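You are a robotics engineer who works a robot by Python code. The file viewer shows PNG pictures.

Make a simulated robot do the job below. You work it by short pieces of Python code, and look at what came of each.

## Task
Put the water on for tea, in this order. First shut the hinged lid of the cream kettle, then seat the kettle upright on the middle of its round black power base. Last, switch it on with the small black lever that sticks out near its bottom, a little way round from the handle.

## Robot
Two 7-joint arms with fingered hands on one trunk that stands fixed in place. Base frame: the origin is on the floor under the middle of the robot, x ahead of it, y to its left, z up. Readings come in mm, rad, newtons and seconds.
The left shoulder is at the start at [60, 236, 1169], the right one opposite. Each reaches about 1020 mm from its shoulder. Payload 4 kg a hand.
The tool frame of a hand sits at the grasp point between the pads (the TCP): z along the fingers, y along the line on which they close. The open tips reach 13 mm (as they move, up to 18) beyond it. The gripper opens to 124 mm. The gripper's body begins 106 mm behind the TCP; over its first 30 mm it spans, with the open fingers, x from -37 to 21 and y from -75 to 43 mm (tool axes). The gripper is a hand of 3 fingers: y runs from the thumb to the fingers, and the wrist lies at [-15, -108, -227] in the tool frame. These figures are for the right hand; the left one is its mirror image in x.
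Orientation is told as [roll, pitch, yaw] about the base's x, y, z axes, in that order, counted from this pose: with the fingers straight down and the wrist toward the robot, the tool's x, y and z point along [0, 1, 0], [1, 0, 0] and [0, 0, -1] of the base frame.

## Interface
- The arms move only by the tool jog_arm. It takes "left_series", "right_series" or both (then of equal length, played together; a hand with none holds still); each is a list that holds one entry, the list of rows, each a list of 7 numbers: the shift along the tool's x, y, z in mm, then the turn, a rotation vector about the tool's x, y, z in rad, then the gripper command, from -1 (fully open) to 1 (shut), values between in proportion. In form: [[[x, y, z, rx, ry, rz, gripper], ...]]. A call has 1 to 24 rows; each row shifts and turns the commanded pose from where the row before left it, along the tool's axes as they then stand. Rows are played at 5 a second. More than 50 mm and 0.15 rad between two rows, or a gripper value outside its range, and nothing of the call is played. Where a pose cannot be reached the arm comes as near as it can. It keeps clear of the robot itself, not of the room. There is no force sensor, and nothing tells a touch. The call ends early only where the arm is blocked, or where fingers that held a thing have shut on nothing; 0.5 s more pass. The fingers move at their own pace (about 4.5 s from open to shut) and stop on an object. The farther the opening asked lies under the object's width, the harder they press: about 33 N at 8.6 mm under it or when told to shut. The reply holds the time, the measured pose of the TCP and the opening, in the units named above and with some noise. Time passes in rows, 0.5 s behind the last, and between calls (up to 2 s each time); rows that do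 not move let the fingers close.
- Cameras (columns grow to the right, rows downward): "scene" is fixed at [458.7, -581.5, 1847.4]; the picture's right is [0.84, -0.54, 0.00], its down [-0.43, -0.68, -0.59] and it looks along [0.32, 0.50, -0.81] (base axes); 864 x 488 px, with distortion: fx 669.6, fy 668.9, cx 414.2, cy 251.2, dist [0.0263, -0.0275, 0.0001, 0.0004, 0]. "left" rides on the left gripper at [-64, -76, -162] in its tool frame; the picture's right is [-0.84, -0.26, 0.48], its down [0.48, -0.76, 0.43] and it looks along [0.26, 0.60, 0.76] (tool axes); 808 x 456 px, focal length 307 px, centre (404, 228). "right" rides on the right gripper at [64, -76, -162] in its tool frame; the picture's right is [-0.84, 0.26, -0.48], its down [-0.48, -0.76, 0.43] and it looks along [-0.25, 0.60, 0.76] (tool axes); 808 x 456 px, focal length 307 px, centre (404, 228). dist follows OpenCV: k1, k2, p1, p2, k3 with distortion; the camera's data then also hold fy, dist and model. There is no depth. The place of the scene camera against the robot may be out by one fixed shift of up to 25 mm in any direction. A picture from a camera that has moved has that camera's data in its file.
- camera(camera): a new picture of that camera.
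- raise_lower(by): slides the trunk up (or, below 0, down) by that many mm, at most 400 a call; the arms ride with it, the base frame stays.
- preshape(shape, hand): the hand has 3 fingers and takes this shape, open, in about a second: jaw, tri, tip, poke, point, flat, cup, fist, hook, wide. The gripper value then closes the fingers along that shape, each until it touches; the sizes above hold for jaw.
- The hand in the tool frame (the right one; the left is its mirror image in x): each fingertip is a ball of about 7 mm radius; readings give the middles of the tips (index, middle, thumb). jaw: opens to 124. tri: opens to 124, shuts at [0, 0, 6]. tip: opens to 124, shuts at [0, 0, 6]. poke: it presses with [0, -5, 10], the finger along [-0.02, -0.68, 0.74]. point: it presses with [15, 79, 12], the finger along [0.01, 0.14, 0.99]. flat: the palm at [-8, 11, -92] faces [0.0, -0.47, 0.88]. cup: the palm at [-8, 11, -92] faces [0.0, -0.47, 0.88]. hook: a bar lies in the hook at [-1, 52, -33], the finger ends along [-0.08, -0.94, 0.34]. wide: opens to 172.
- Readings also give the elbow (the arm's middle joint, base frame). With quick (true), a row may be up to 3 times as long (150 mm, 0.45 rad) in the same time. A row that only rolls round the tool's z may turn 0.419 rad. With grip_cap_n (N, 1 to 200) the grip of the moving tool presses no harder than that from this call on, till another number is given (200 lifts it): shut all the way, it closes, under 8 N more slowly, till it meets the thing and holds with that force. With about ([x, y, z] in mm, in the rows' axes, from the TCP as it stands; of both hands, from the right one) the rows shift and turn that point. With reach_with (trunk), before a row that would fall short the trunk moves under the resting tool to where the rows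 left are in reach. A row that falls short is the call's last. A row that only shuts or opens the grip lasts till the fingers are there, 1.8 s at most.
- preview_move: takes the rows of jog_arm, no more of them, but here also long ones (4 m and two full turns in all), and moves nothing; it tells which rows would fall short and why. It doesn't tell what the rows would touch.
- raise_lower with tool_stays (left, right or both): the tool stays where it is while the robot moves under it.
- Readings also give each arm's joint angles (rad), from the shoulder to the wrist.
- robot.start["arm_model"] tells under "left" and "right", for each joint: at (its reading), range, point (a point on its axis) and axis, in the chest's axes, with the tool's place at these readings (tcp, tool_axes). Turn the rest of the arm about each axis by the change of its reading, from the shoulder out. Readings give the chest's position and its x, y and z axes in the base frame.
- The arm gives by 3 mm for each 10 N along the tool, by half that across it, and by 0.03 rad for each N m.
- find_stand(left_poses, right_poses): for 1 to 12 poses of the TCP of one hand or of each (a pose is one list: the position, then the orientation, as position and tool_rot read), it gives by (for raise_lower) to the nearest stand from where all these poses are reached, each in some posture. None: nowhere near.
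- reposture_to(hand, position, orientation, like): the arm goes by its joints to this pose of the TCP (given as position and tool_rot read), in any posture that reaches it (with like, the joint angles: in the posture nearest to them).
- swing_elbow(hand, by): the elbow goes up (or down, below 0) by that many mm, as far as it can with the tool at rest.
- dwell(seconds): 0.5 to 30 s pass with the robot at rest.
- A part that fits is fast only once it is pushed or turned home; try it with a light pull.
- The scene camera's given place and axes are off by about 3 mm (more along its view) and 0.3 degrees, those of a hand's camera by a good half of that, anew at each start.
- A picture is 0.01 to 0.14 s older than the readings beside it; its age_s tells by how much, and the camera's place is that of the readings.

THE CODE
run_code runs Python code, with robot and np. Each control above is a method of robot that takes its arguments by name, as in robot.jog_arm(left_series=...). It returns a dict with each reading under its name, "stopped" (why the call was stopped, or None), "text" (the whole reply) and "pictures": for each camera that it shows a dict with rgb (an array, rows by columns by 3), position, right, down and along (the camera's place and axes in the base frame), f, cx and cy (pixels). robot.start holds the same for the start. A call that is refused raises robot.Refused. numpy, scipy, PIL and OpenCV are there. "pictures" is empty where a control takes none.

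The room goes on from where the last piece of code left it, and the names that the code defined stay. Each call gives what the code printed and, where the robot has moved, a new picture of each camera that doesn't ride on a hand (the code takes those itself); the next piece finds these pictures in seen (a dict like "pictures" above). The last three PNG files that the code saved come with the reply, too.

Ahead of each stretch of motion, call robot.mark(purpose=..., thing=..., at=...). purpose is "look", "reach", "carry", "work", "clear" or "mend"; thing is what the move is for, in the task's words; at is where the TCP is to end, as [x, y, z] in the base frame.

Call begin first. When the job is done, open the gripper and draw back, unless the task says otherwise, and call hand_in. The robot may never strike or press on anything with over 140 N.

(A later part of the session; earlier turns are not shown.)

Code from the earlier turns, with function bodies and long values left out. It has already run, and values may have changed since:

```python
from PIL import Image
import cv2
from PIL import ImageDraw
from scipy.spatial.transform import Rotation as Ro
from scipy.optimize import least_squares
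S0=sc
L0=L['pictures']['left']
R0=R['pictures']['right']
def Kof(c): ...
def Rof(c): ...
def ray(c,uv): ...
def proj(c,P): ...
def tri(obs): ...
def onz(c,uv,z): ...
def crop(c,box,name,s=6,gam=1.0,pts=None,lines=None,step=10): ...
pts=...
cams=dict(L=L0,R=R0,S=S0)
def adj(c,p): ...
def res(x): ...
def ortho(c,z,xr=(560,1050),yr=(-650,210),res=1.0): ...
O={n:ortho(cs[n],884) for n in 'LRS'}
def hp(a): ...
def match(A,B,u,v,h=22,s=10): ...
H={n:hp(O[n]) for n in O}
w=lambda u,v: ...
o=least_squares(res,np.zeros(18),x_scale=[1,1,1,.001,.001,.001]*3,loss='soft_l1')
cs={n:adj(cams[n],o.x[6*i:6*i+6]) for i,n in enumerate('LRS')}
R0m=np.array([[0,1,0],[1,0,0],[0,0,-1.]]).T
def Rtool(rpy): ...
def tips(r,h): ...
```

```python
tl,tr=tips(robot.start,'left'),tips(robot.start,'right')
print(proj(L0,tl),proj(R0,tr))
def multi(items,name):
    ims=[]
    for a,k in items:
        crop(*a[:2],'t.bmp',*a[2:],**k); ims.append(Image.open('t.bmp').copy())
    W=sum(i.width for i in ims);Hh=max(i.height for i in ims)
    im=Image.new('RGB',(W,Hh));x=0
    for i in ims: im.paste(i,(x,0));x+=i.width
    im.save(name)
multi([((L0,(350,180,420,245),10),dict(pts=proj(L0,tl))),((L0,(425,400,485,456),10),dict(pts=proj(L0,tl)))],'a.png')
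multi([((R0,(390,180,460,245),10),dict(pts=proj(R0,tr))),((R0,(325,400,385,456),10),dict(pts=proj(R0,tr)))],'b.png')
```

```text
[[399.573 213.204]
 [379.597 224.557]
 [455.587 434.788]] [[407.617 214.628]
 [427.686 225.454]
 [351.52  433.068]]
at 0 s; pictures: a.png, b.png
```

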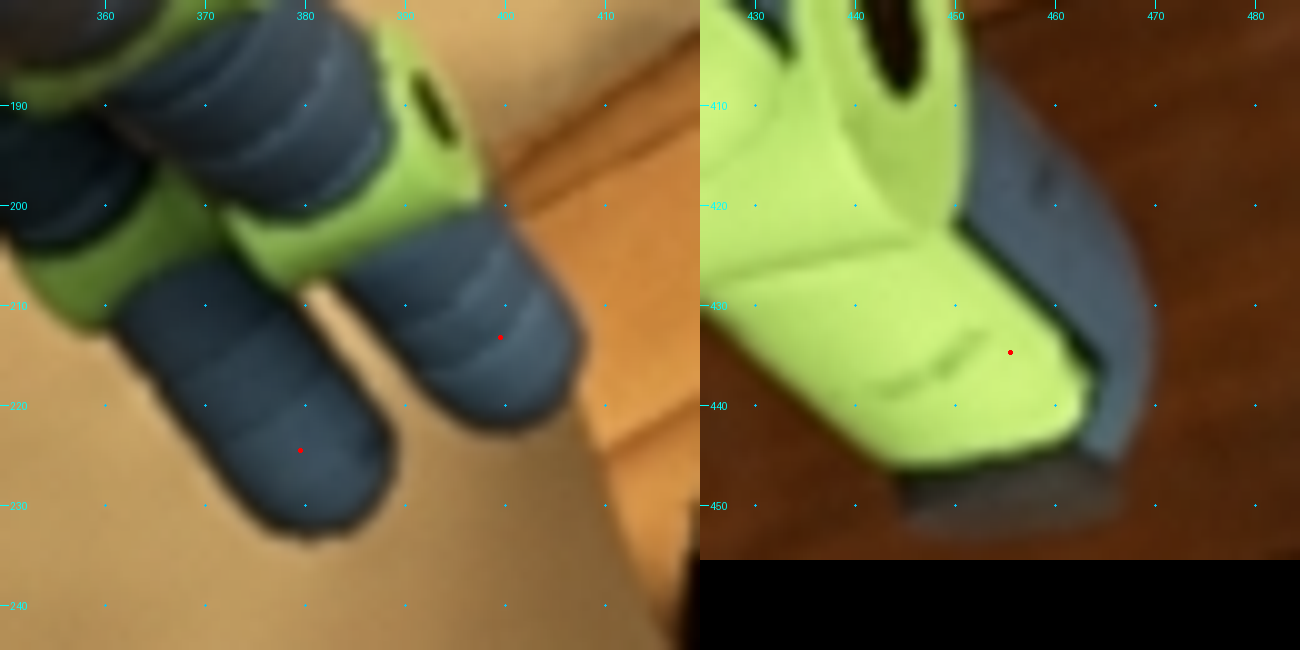

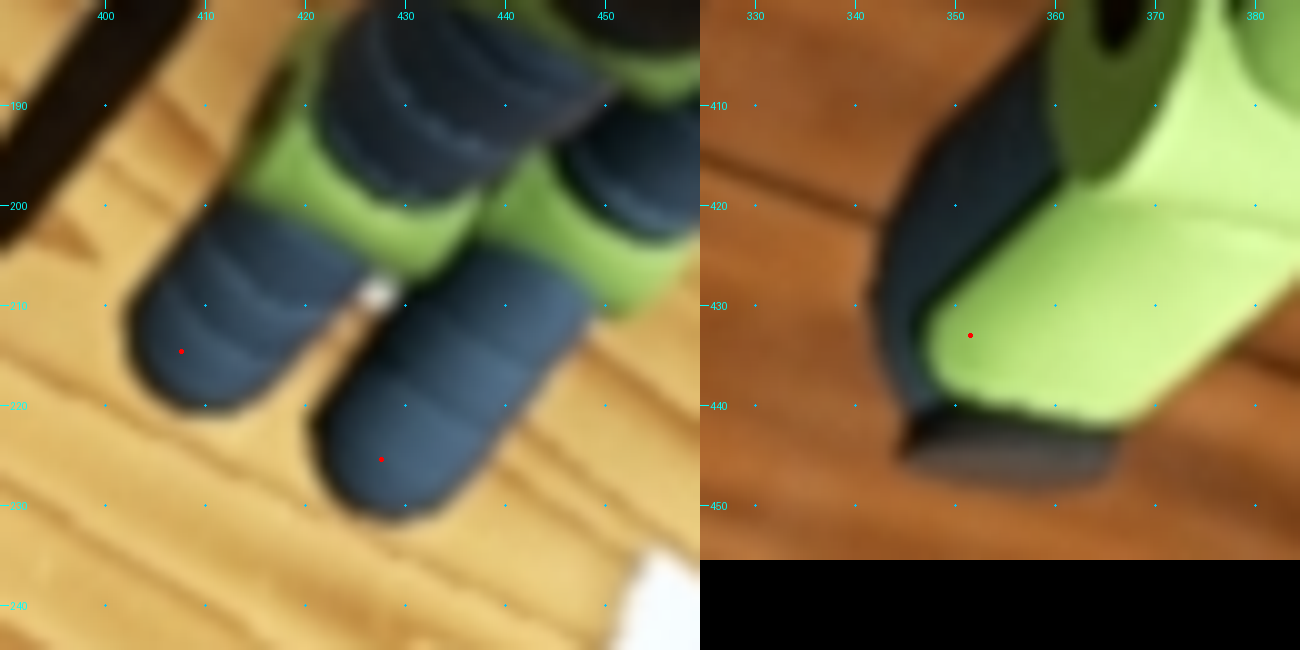

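```python
pts.pop('grainx6')
known=[('S',tr[0],(264,401)),('S',tr[1],(274,418.3)),('S',tl[0],(217,80)),('S',tl[1],(211.3,72)),('S',tl[2],(95.7,118.5)),
('L',tl[0],(399.3,214)),('L',tl[1],(380.3,224.8)),('R',tr[0],(410.5,212.3)),('R',tr[1],(428.8,223.3)),('R',tr[2],(355.5,429.5)),('L',tl[2],(455.8,433.8))]
def res2(x):
    r=res(x); cs={n:adj(cams[n],x[6*i:6*i+6]) for i,n in enumerate('LRS')}
    for c,P,uv in known: r+=list((proj(cs[c],P)[0]-uv)/1.0)
    return r
o=least_squares(res2,np.zeros(18),x_scale=[1,1,1,.001,.001,.001]*3,loss='soft_l1')
cal=o.x.reshape(3,6);print(np.round(cal*[1,1,1,1000,1000,1000],2))
cs={n:adj(cams[n],cal[i]) for i,n in enumerate('LRS')}
for k,v in pts.items(): print(k,*tri([(cs[c],uv) for c,uv in v.items()]))
for c,P,uv in known: print(c,proj(cs[c],P)[0]-uv)
```

```text
[[ -0.14  -0.74   0.3    3.35  -1.04   3.73]
 [ -2.26   0.51   0.61   4.23   0.57  -0.89]
 [-13.24  -3.74  -3.6    3.99  -2.56   0.07]]
corner_near [568.239 199.09  881.877] [array([0.2, 0.2]), array([-0.2, -0. ]), array([ 0.3, -0.1])]
corner_far [1045.113  202.18   879.591] [array([-0. , -0.1]), array([0. , 0.1])]
grain1 [581.572 161.706 884.445] [array([0.1, 0.2]), array([-0.1, -0.3]), array([0.2, 0.1])]
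grain2 [744.932 192.988 884.61 ] [array([ 0.2, -0.2]), array([-0.7, -0.1]), array([0.3, 0. ])]
grain3 [738.203  22.189 885.082] [array([0.4, 0.1]), array([-0.7, -0.4]), array([0.6, 0.1])]
spout [ 882.225 -213.873 1075.322] [array([ 0.1, -0. ]), array([-0. ,  0.1]), array([ 0. , -0.3])]
lev1 [ 723.475 -285.211  906.654] [array([0.3, 0.1]), array([-0.1,  0.1]), array([ 0.3, -0.4])]
lev2 [ 726.152 -307.616  905.319] [array([-0.1,  0.2]), array([0.3, 0.4]), array([ 0. , -0.8])]
gauge_tr [ 790.472 -254.743 1024.687] [array([-0.2,  0.1]), array([0.2, 0. ]), array([-0.2,  0.1])]
gauge_br [ 779.347 -249.167  918.069] [array([-0.2, -0.4]), array([-0.1,  0.2]), array([-0.2,  0.1])]
gauge_tl [ 803.387 -238.638 1023.821] [array([0. , 0.3]), array([ 0.2, -0.1])]
gauge_bl [ 795.602 -230.217  914.825] [array([0.1, 0.6]), array([ 0.4, -0.3])]
lid_a [ 795.296 -308.931 1177.225] [array([-0.1, -0.3]), array([0. , 0.4])]
lid_b [ 864.686 -344.695 1182.314] [array([-0.1, -0.4]), array([0. , 0.6])]
knob [ 818.306 -352.449 1155.629] [array([0. , 0.1]), array([-0. , -0.2])]
grainx0 [658.356 -67.823 883.183] [array([-0. , -0.1]), array([-0.1,  0.1]), array([-0.,  0.])]
grainx1 [ 641.451 -273.194  882.288] [array([-0.2, -0.1]), array([0.2, 0.2]), array([-0.2, -0.2])]
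grainx2 [721.448 -20.675 883.539] [array([-0. , -0.1]), array([-0.2,  0. ]), array([0. , 0.1])]
grainx3 [861.572 -70.531 883.827] [array([-0.1, -0.1]), array([-0.1,  0. ]), array([-0. ,  0.1])]
grainx4 [987.667 -72.395 883.034] [array([-0.1, -0.1]), array([0. , 0.2]), array([-0.1, -0. ])]
grainx5 [ 731.564 -122.85   882.908] [array([-0.1, -0.1]), array([0. , 0.1]), array([-0., -0.])]
grainx7 [ 702.387 -364.135  884.182] [array([0. , 0.1]), array([ 0., -0.])]
grainx8 [ 594.359 -153.15   882.535] [array([-0.1, -0.2]), array([-0. ,  0.1]), array([-0.1, -0.1])]
grainx9 [777.582  -2.314 883.546] [array([-0.1, -0.1]), array([0.2, 0.2]), array([-0.2, -0.1])]
grainx10 [903.254 -49.531 883.21 ] [array([-0.1, -0.2]), array([-0.1,  0.1]), array([-0.1,  0. ])]
grainx11 [593.148 152.846 883.386] [array([ 0.1, -0.2]), array([-0.3,  0.1]), array([ 0.1, -0.1])]
grainx13 [ 733.68  -487.394  883.122] [array([0. , 0.1]), array([ 0., -0.])]
S [0.205 0.57 ]
S [0.215 0.332]
S [-0.195 -0.098]
S [-0.585 -0.833]
S [-1.312 -1.143]
L [ 1.033 -0.797]
L [ 0.109 -0.3  ]
R [-1.043  0.868]
R [0.58  0.572]
R [-0.189 -1.56 ]
L [-0.317  0.503]
at 0 s; pictures: none, as the robot has not moved
```

```python
ZT=883.3
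th=np.linspace(0,2*np.pi,120,endpoint=False)
def circ(x,y,z,r): return np.c_[x+r*np.cos(th),y+r*np.sin(th),np.full(len(th),z)]
def darkcontour(c,seed,thr=70,s=4):
    g=cv2.resize(c['rgb'][...,0],None,fx=s,fy=s,interpolation=cv2.INTER_CUBIC)
    m=(g<thr).astype(np.uint8); n,lab=cv2.connectedComponents(m)
    m=(lab==lab[int(seed[1]*s),int(seed[0]*s)]).astype(np.uint8)
    cn=max(cv2.findContours(m,cv2.RETR_EXTERNAL,cv2.CHAIN_APPROX_NONE)[0],key=len)[:,0]
    return (cn[::8]+.5)/s-.5
def hulld(uv,Q):
    h=cv2.convexHull(uv.astype(np.float32),returnPoints=False)[:,0]; p=uv[h]; e=np.roll(p,-1,0)-p
    n=np.c_[e[:,1],-e[:,0]];n/=np.linalg.norm(n,axis=1)[:,None]+1e-12
    if ((p.mean(0)-p)*n).sum(1).mean()>0:n=-n
    return (np.array(Q)@n.T-(p*n).sum(1)).max(1)
bc={'L':darkcontour(L0,(455,238),100),'R':darkcontour(R0,(180,88),100),'S':darkcontour(S0,(386,214),100)}
def rb(x):
    P=np.vstack([circ(x[0],x[1],ZT,x[2]),circ(x[0],x[1],ZT+x[3],x[4])])
    return np.concatenate([hulld(proj(cs[n],P),bc[n]) for n in 'LRS'])
ob=least_squares(rb,[820,105,85,20,85]);print(ob.x,np.std(ob.fun))
# kettle
bot={'L':[(573.3,153.5),(580,161.5),(590,167),(600,169.8),(612,170.7),(625,169),(635,166),(643,162)],
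'R':[(314.8,171),(316.5,180),(321,188),(327,194.3),(342,201.3),(350,202.5),(357,202.5),(363,201)],
'S':[(479.3,376),(482,386),(486.5,394),(499,408),(510,414.5),(522,418.3),(535,419.6)]}
top={'L':[(600,44),(612,38.3),(625,35.2),(640,34.3),(652,36.5),(661,42.5),(660,69),(650,77.5),(638,84),(625,88.3),(610,90.7)],
'R':[(349.3,122),(352.5,131),(358,138.5),(366,144.3),(375,148),(383,149.3),(378,108.5),(385,113),(390,118)],
'S':[(504.3,303),(505.5,316),(510,327.5),(517,335.5),(527,342.5),(508,289.5),(576,283.5),(582,290)]}
side={'L':[(573,92),(572.3,110),(571,130),(668.3,70),(668,90),(667.7,108)],'R':[(346,115),(337,128.5),(328,141.5),(319,155),(386.5,166),(381,178),(375.5,188)],'S':[(501,307),(496,319),(589,345),(586,362),(582,378)]}
def rk(x):
    r=[]
    for n in 'LRS':
        r+=list(hulld(proj(cs[n],circ(x[0],x[1],ZT+1,x[2])),bot[n]))
        r+=list(hulld(proj(cs[n],circ(x[0],x[1],x[3],x[4])),top[n]))
    return r
ok=least_squares(rk,[845,-285,78,1070,60]);print(ok.x,np.round(ok.fun,1))
kx,ky=ok.x[:2]
for n in 'LRS':
    for uv in side[n]:
        o_,d=ray(cs[n],uv); t=((np.array([kx,ky])-o_[:2])@d[:2])/(d[:2]@d[:2]); p=o_+t*d; print(n,round(p[2]-ZT),round(np.hypot(p[0]-kx,p[1]-ky),1))
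```

```text
[824.43  105.097  90.608  17.99   90.063] 0.6565750508220013
[ 848.38  -284.961   77.132 1074.804   59.498] [ 0.8 -0.1 -0.6 -0.7 -0.6 -0.7 -0.7 -1.   1.3  1.6  1.2  0.7  0.  -1.6 -0.7 -0.7 -0.7 -0.8 -0.8  0.3  0.3  0.3  0.3 -0.6 -0.9 -0.4  0.1 -0.3  0.6
  1.2  0.9  0.4 -0.1 -0.5 -0.7 -1.2  0.6  0.6  0.3  0.6  0.4  0.1  0.1 -0.5 -0.2  0.9  1.   0.9  0.4 -0.2 -1. ]
L 157 67.8
L 114 71.4
L 61 77.0
L 167 63.3
L 127 68.2
L 87 73.1
R 180 62.9
R 136 68.0
R 89 74.0
R 35 80.2
R 121 67.2
R 79 73.7
R 39 77.7
S 172 62.0
S 139 65.6
S 150 66.1
S 106 71.6
S 60 75.6
at 0 s; pictures: none, as the robot has not moved
```

```python
ang=np.radians(-116.5); eh=np.array([np.cos(ang),np.sin(ang),0]); ez=np.array([0,0,1.]); es=np.cross(ez,eh)
K0=np.array([kx,ky,ZT])
def planeimg(c,O_,e1,e2,r1,r2,res=0.4):
    a=np.arange(r1[0],r1[1],res);b=np.arange(r2[1],r2[0],-res)
    B,A=np.meshgrid(b,a,indexing='ij')
    P=O_+A.reshape(-1,1)*e1+B.reshape(-1,1)*e2
    uv=proj(c,P).reshape(*A.shape,2).astype(np.float32)
    im=cv2.remap((255*(c['rgb']/255.)**.6).astype(np.uint8),uv[...,0],uv[...,1],cv2.INTER_CUBIC)
    im=Image.fromarray(im);d=ImageDraw.Draw(im)
    for x in range(int(np.ceil(r1[0]/20))*20,r1[1],20):
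        X=(x-r1[0])/res; d.text((X-6,2),str(x),fill=(0,0,255))
        for y in range(int(np.ceil(r2[0]/20))*20,r2[1],20):
            Y=(r2[1]-y)/res; d.ellipse([X-1,Y-1,X+1,Y+1],fill=(0,255,255)); d.text((2,Y-5),str(y),fill=(0,0,255))
    return np.array(im)
Image.fromarray(np.hstack([planeimg(cs[n],K0,eh,ez,(-10,170),(-10,330),0.35) for n in 'LRS'])).save('a.png')
print(eh,es)
```

```text
[-0.446 -0.895  0.   ] [ 0.895 -0.446  0.   ]
at 0 s; pictures: a.png
```

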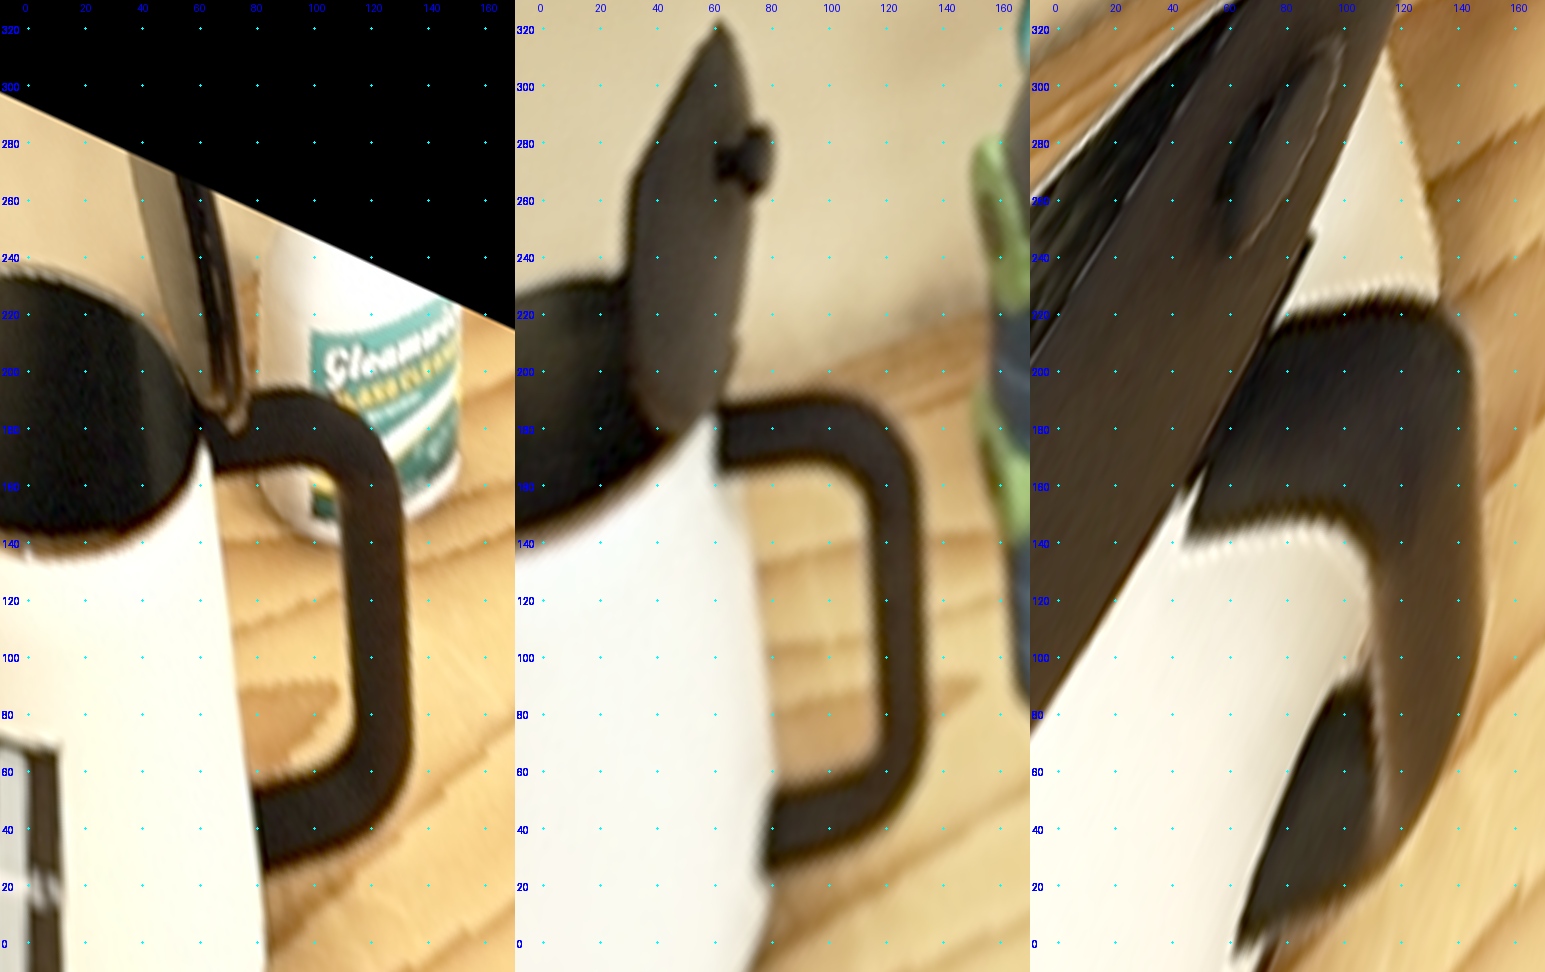

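```python
print('cab',tri([(cs['R'],(627,67)),(cs['S'],(683,323))]),tri([(cs['R'],(678,115)),(cs['S'],(797,436))]))
Pl=np.array(robot.start['left_position'])
for n,a,b in [('thMCP',(101,70),(398,347)),('thIP',(98.5,102.3),(443.5,402)),('PIP',(206,47.5),(367,166)),('DIP',(217,68.5),(393,190.5))]:
    P,e=tri([(cs['S'],a),(cs['L'],b)]);print(n,R0m.T@(P-Pl),e)
for z in range(0,190,15):
    p=onz(cs['S'],(517,318.7),ZT+z);print(z,np.hypot(p[0]-kx,p[1]-ky))
print('bottle',onz(cs['S'],(651,465),ZT),onz(cs['L'],(692,66),ZT),tri([(cs['R'],(473,136)),(cs['S'],(719,373))]))
for k in ('lid_a','lid_b','knob','lev1','lev2','spout'):
    P,_=tri([(cs[c],uv) for c,uv in pts[k].items()]);print(k,np.array([eh,es,ez])@(P-K0))
crop(L0,(0,0,808,456),'a.png',2,0.7,step=40)
crop(R0,(0,0,808,456),'b.png',2,0.7,step=40)
crop(S0,(0,0,864,488),'c.png',2,0.7,step=40)
```

```text
cab (array([ 728.631, -486.611, 1438.05 ]), [array([-0.1, -1.2]), array([0.1, 1.9])]) (array([ 729.301, -581.835, 1437.515]), [array([-0.1, -0.8]), array([-0. ,  1.5])])
thMCP [-13.346 -42.199 -60.099] [array([ 0.3, -0.4]), array([1. , 1.3])]
thIP [ -8.181 -58.258 -20.786] [array([ 0.3, -0.2]), array([0.4, 0.9])]
PIP [-16.508  66.267 -47.797] [array([ 0.1, -1.5]), array([2.3, 1.3])]
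DIP [-15.477  71.208 -15.641] [array([ 0.1, -0.4]), array([0.6, 0.4])]
0 98.47466821251038
15 89.97409203554247
30 81.63673731489793
45 73.51815561457032
60 65.69949934557974
75 58.30156007601025
90 51.50594416257765
105 45.58284046223578
120 40.91296969028091
135 37.96168485322002
150 37.14095621625375
165 38.58697220779711
180 42.066624578376285
bottle [ 906.479 -492.916  883.3  ] [ 917.857 -485.103  883.3  ] (array([ 925.115, -480.726, 1140.277]), [array([0.1, 0.4]), array([-0. , -0.8])])
lid_a [ 45.138 -36.812 293.925]
lid_b [ 46.182  41.246 299.014]
knob [ 73.816   3.199 272.329]
lev1 [  55.957 -111.67    23.354]
lev2 [ 74.813 -99.277  22.019]
spout [-78.721  -1.431 192.022]
at 0 s; pictures: a.png, b.png, c.png
```

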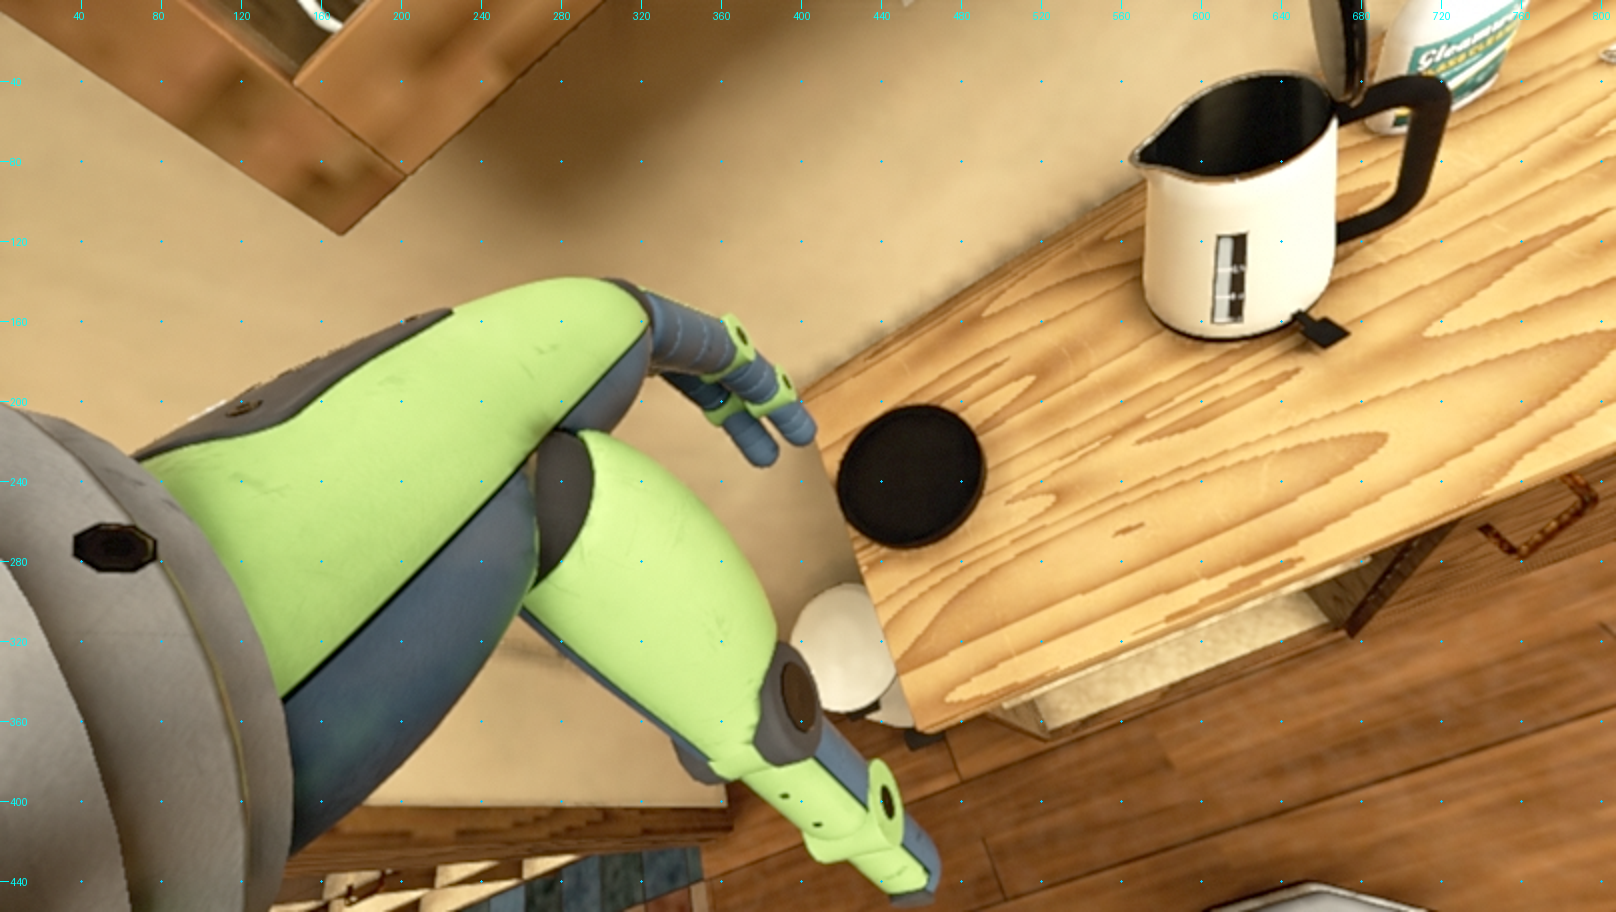

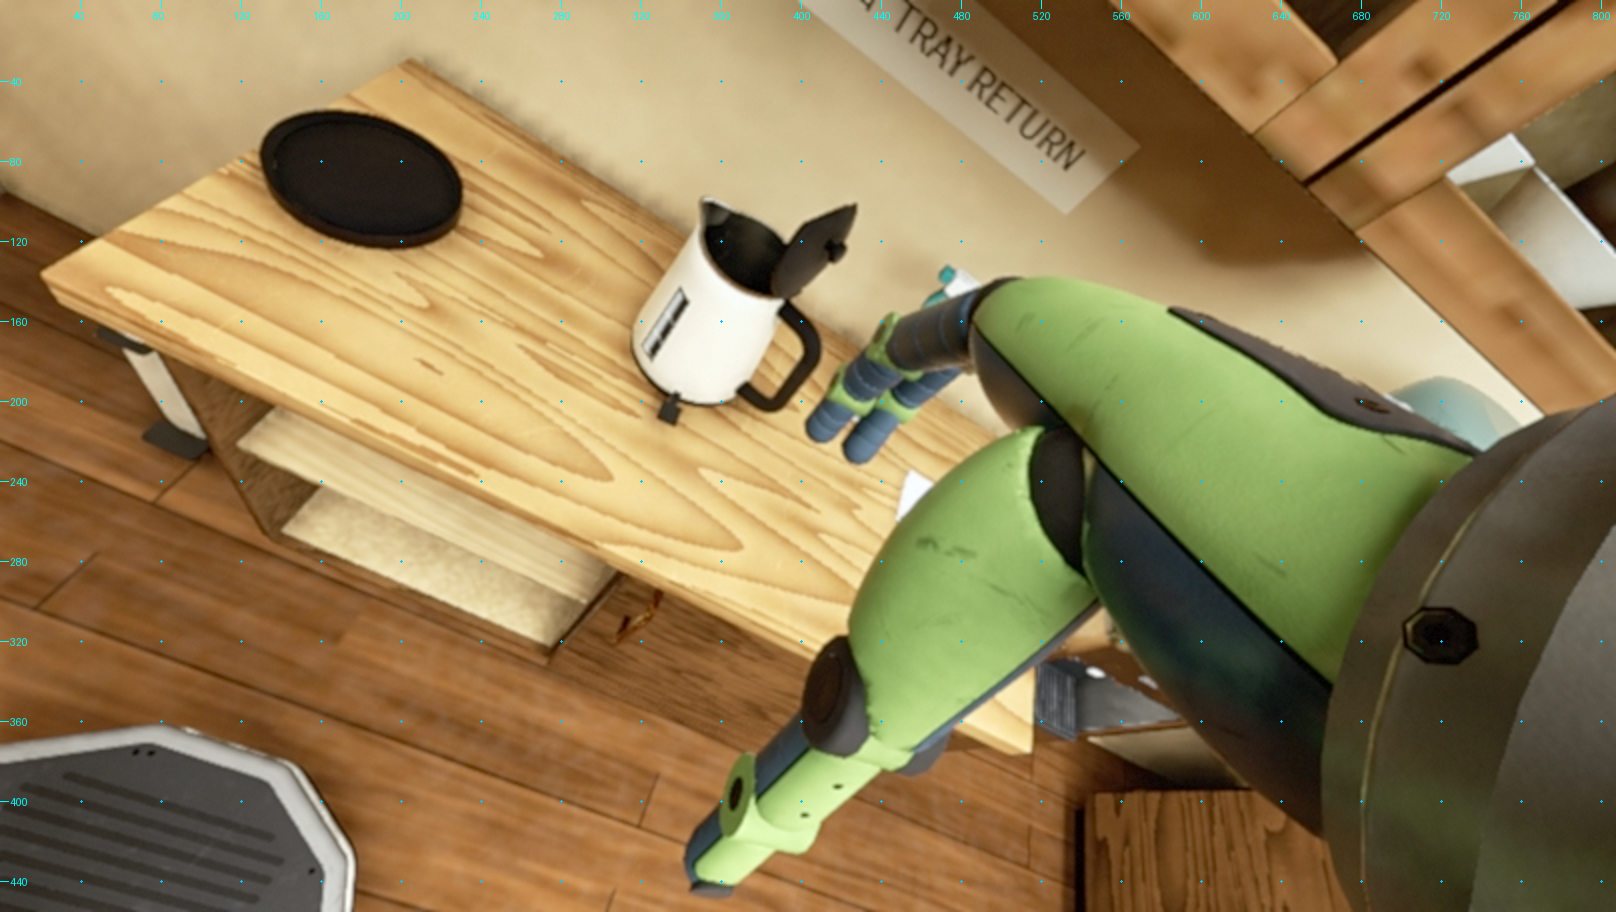

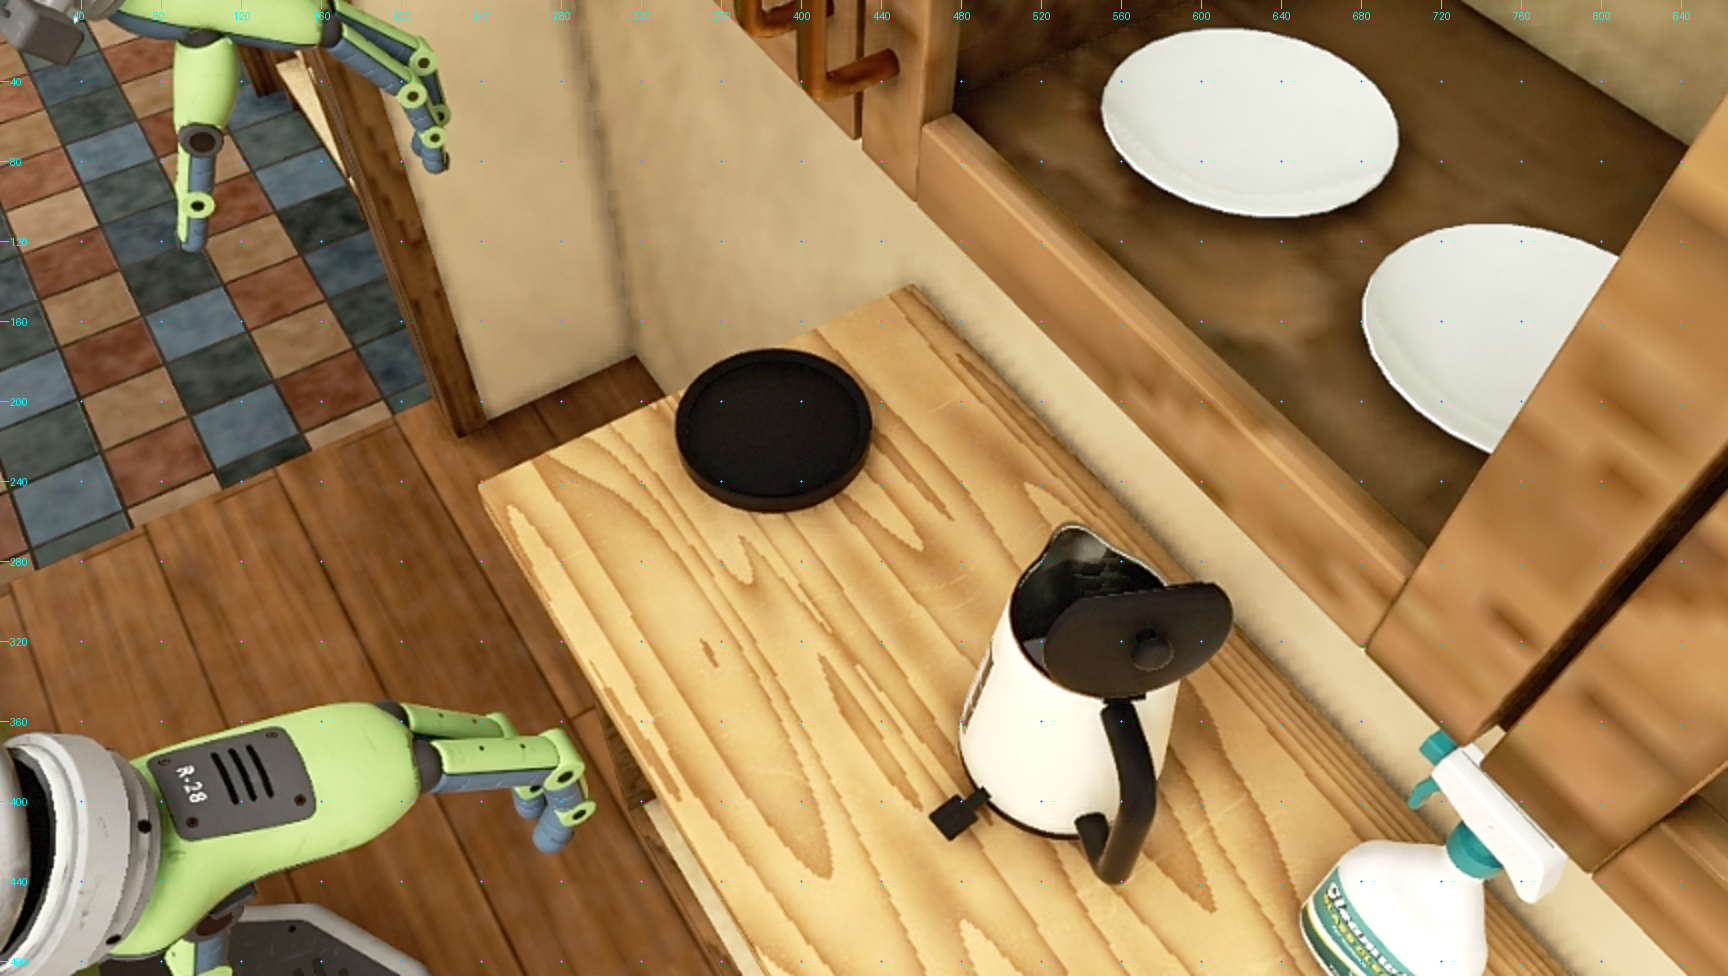

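```python
from scipy.spatial.transform import Slerp
from scipy.interpolate import PchipInterpolator, CubicSpline
d2r=np.radians
cmd={'right':[np.array(robot.start['right_position'],float),Rtool([0,0,0]),-1.0]}
def rows_from(poses,h='right'):
    p,Rm,g=cmd[h]; rows=[]
    for q,Q,gg in poses:
        rows.append([*map(float,Rm.T@(q-p)),*map(float,Ro.from_matrix(Rm.T@Q).as_rotvec()),float(gg)]); p,Rm=q,Q
    return rows
def path(wps,n,h='right',ease=True):
    W=[tuple(cmd[h])]+list(wps)
    P=np.array([w[0] for w in W],float)
    rv=np.array([Ro.from_matrix(w[1]@W[0][1].T).as_rotvec() for w in W])
    s=np.r_[0,np.cumsum(np.maximum(np.linalg.norm(np.diff(P,axis=0),axis=1),np.maximum(150*np.linalg.norm(np.diff(rv,axis=0),axis=1),1e-3)))]
    f=PchipInterpolator(s,np.c_[P,rv,[w[2] for w in W]])
    t=np.arange(1,n+1)/n
    if ease: t=0.35*t+0.65*(3*t**2-2*t**3)
    return [(v[:3],Ro.from_rotvec(v[3:6]).as_matrix()@W[0][1],float(np.clip(v[6],-1,1))) for v in f(t*s[-1])]
def show(r,h='right'):
    print('t',r['time'],'stopped',r['stopped'],'pos',r[h+'_position'],'rot',np.degrees(r[h+'_tool_rot']),'w',r[h+'_width'],'\n tips',r[h+'_fingertips'],'elbow',r[h+'_elbow'],'q',r[h+'_joint angles'],'chest',r['chest position'])
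    print(' err',np.array(r[h+'_position'])-cmd[h][0],np.degrees(Ro.from_matrix(Rtool(r[h+'_tool_rot'])@cmd[h][1].T).as_rotvec()))
def play(poses,h='right',**k):
    global last
    r=robot.jog_arm(**{h+'_series':[rows_from(poses,h)]},**k)
    cmd[h]=[np.array(poses[-1][0]),poses[-1][1],poses[-1][2]]; last=r; show(r,h); return r
def prev(poses,h='right'): print(robot.preview_move(**{h+'_series':[rows_from(poses,h)]})['text'])
kp=lambda r,s,z:K0+r*eh+s*es+z*ez
Rg=Rtool([0,d2r(-19),d2r(-26.5)])
ti=np.array([8,69,5.])
B0=np.array([824.4,105.1,ZT])
P1=kp(97,33,280)-Rg@ti; P2=kp(-26,33,205)-Rg@ti; P3=kp(0,70,170)-Rg@ti
Rp=Rtool([0,d2r(-19),d2r(10)]); P4=B0+[0,0,190]
Rl=Rtool([0,d2r(-40),d2r(30)]); P5=B0+[-85,-75,35]
print(P1,P2,P3)
prev([(P1,Rg,-1),(P2,Rg,-1),(P3,Rg,-1),(P3+[0,0,40],Rg,-1),(P4,Rp,-1),(P4-[0,0,30],Rp,-1),(P4+[-100,-50,50],Rp,-1),(P5,Rl,-1)])
```

```text
[ 771.219 -363.817 1145.563] [ 826.102 -253.74  1070.563] [ 847.613 -293.518 1035.563]
every row is in reach
right fingertips at the last pose, as now bent (base frame): [[783.0, 65.0, 960.0], [791.0, 50.0, 960.0], [693.0, 4.0, 874.0]]
at 0 s; pictures: scene
```

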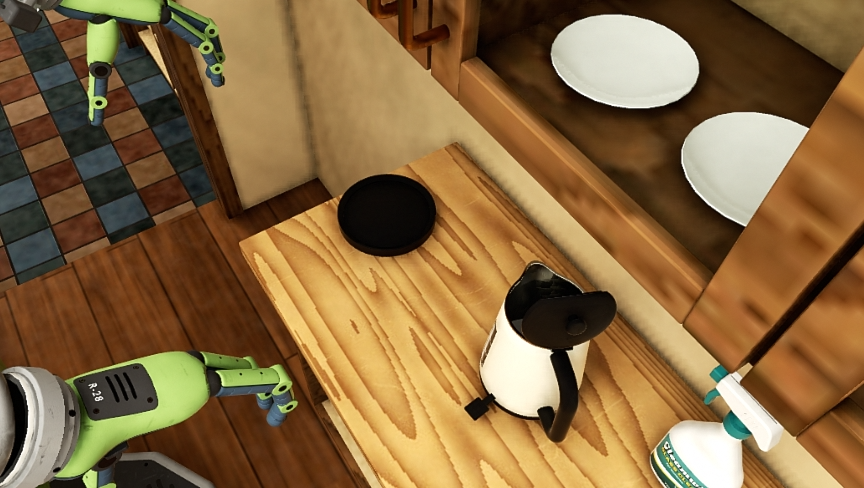

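```python
P1=kp(98,33,278)-Rg@ti
robot.mark(purpose='reach',thing='hinged lid of the kettle',at=[float(v) for v in P1])
Rmid=Rtool([0,d2r(-15),d2r(-21)])
poses=path([(kp(125,-60,305)-Rmid@ti,Rmid,-1),(P1,Rg,-1)],14)
for p,Q,g in poses[-6:]: print(np.array([eh,es,ez])@(p+Q@ti-K0))
r=play(poses)
def handcam(h):
    d=robot.camera(camera=h)['pictures'][h]
    c0=cams['L' if h=='left' else 'R']; p=cal[0 if h=='left' else 1]
    M=Rof(d).T@Rof(c0)
    return adj(d,np.r_[M@p[:3],M@p[3:]])
def scenecam(): return adj(robot.camera(camera='scene')['pictures']['scene'],cal[2])
R1=handcam('right');L1=handcam('left')
def kmodel(K=K0,Rk=np.eye(3)):
    return [circ(0,0,1,77.5)@Rk.T+K,circ(0,0,191.5,59.5)@Rk.T+K]
crop(R1,(0,0,808,456),'a.png',2,0.6,step=40,lines=[proj(R1,m) for m in kmodel()])
crop(L1,(400,0,808,256),'b.png',3,0.6,step=40,lines=[proj(L1,m) for m in kmodel()])
```

```text
[133.472 -85.873 315.078]
[123.343 -54.894 303.12 ]
[114.579 -26.047 293.567]
[107.382  -0.678 286.355]
[101.781  19.475 281.218]
[ 98.  33. 278.]
t 4.0 stopped None pos [770.1, -363.5, 1145.9] rot [  0.172 -18.908 -26.585] w 124.2 
 tips [[8.1, 68.0, 5.7], [-9.6, 68.6, 5.3], [0.5, -68.8, 2.2]] elbow [272.3, -426.5, 1446.5] q [0.482, 0.534, 0.641, 1.691, -1.857, 0.81, 1.593] chest [1.2, -0.8, 1168.7]
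 err [-0.673  1.212  2.337] [ 0.187  0.01  -0.029]
at 4 s; pictures: scene, a.png, b.png
```

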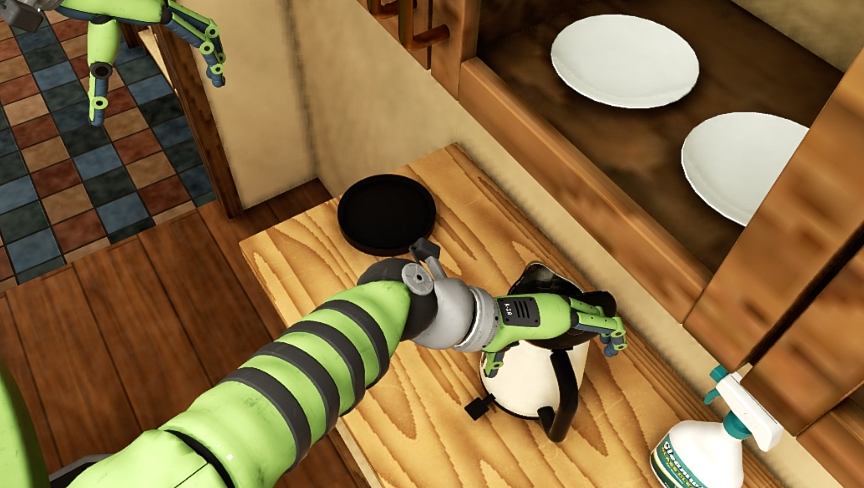

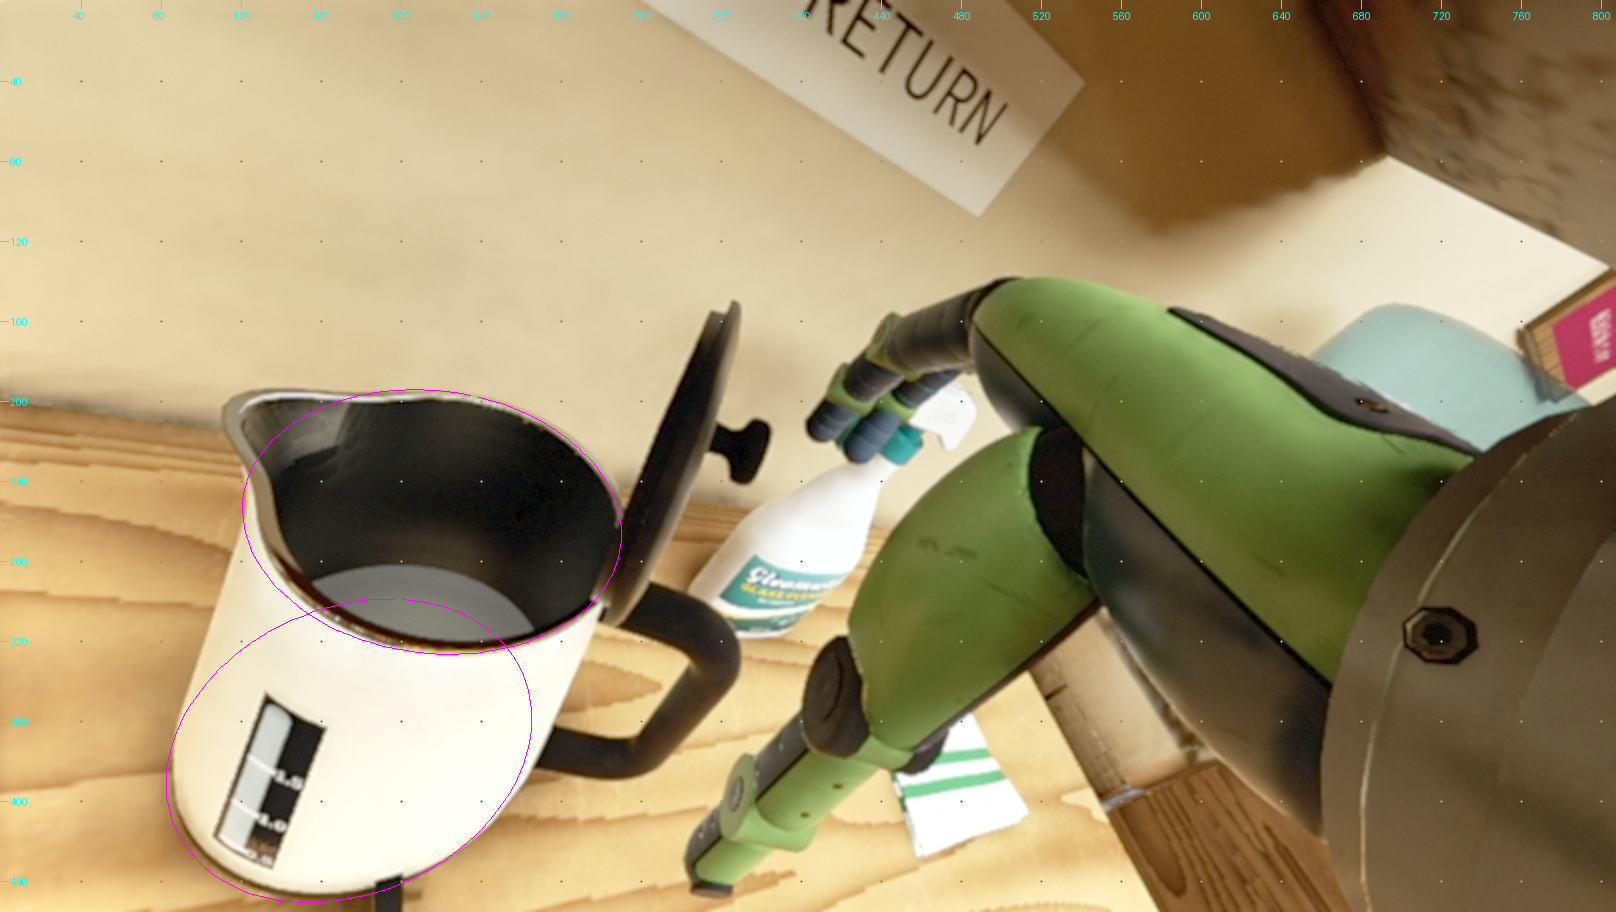

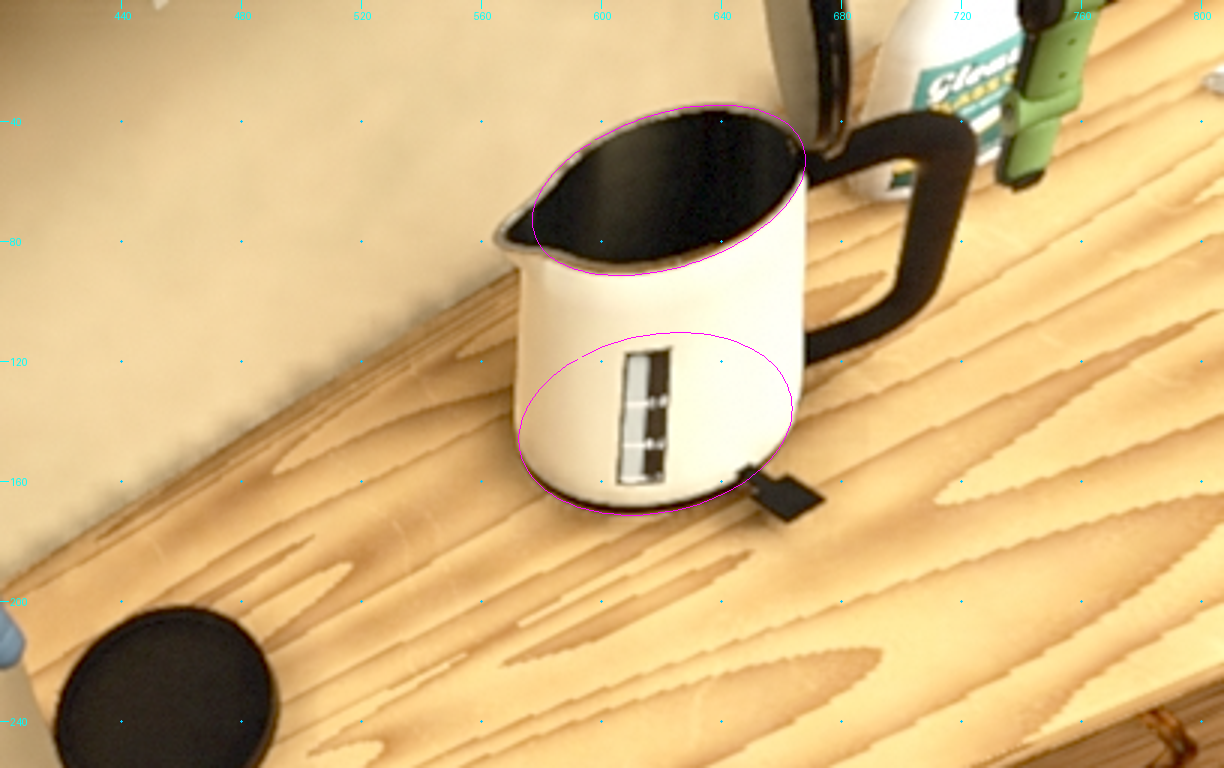

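```python
KM=np.array([eh,es,ez])
print(KM@(R1['position']-K0))
Image.fromarray(planeimg(R1,K0,eh,ez,(-10,150),(140,340),0.2)).save('a.png')
crop(R1,(270,135,400,330),'b.png',6,0.5)
print(KM@(tri([(R1,(367,150.5)),(cs['S'],(606.5,291)),(cs['R'],(428,101))])[0]-K0))
print(KM@(tri([(R1,(379,226)),(cs['S'],(576,326.5)),(cs['R'],(418.5,126))])[0]-K0))
print((tips(last,'right')-K0)@KM.T)
```

```text
[  41.861 -161.866  389.239]
[ 46.964  40.623 299.299]
[ 76.224   0.723 275.551]
[[ 97.197  31.17  279.265]
 [114.899  31.599 279.788]
 [104.613 -99.386 238.226]]
at 4 s; pictures: a.png, b.png
```

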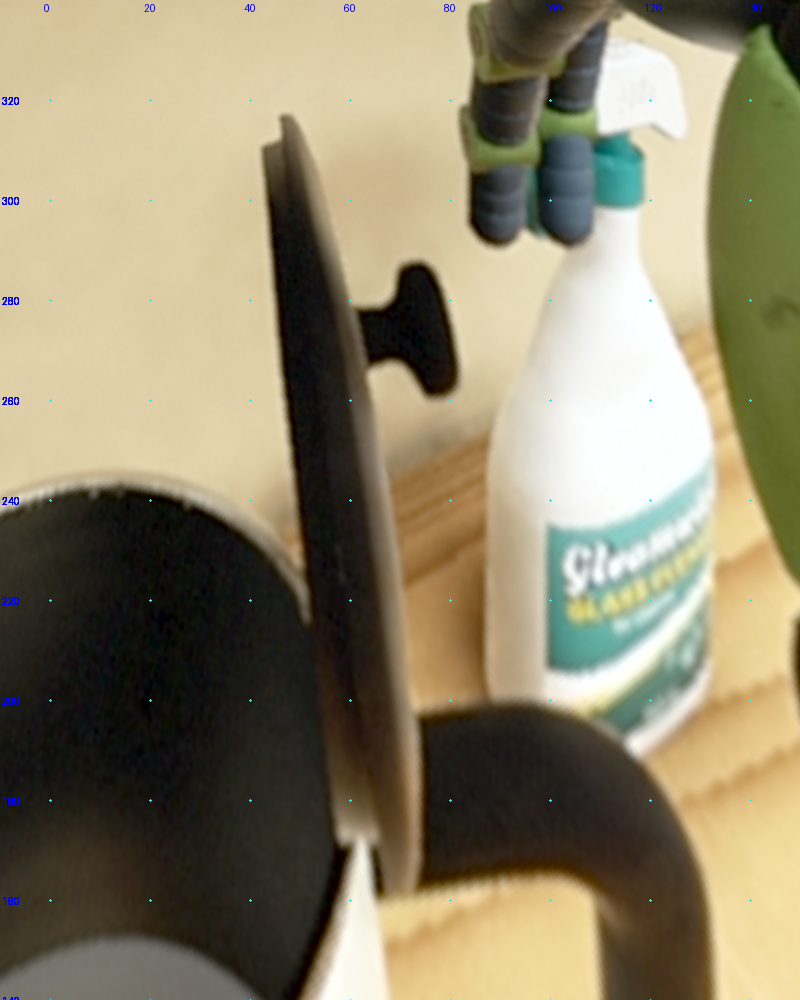

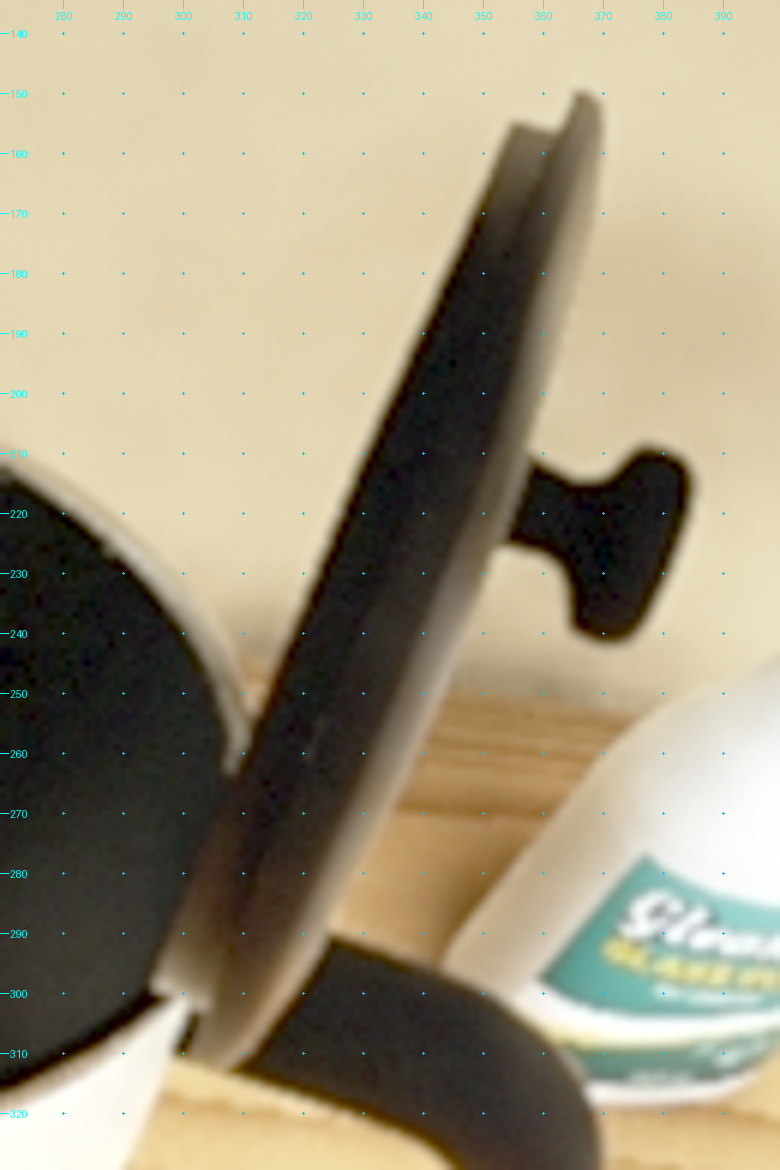

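```python
cmd['right'][0]=cmd['right'][0]+0.8*(np.array(last['right_position'])-cmd['right'][0])
def lidpt(t,rho=83,n=15,s=34):
    t=d2r(t); return kp(62-rho*np.cos(t)+n*np.sin(t),s,194+rho*np.sin(t)+n*np.cos(t))
T=[kp(90,33,279),kp(77,34,279)]+[lidpt(t) for t in (81,73,65,57,49,41,33,25,18,12,7,3,0,-2)]
poses=[(t-Rg@ti,Rg,-1) for t in T]
robot.mark(purpose='work',thing='hinged lid of the kettle',at=[float(v) for v in poses[-1][0]])
r=play(poses)
print((tips(last,'right')-K0)@KM.T)
R2=handcam('right');L2=handcam('left')
crop(R2,(0,0,808,456),'a.png',2,0.6,step=40,lines=[proj(R2,m) for m in kmodel()])
crop(L2,(540,0,750,190),'b.png',6,0.6,step=10,lines=[proj(L2,m) for m in kmodel()])
```

```text
t 7.6 stopped None pos [824.2, -258.6, 1072.5] rot [  0.229 -19.309 -26.585] w 124.2 
 tips [[8.1, 68.0, 5.7], [-8.9, 70.9, 4.4], [0.5, -68.8, 2.2]] elbow [362.7, -382.9, 1387.2] q [0.276, 0.801, 0.59, 1.548, -1.988, 0.969, 1.728] chest [1.9, 0.5, 1168.2]
 err [-0.777 -0.362  0.842] [ 0.056 -0.373 -0.01 ]
[[-20.827  32.659 206.336]
 [ -3.818  34.963 208.458]
 [-13.407 -97.605 164.376]]
at 8 s; pictures: scene, a.png, b.png
```

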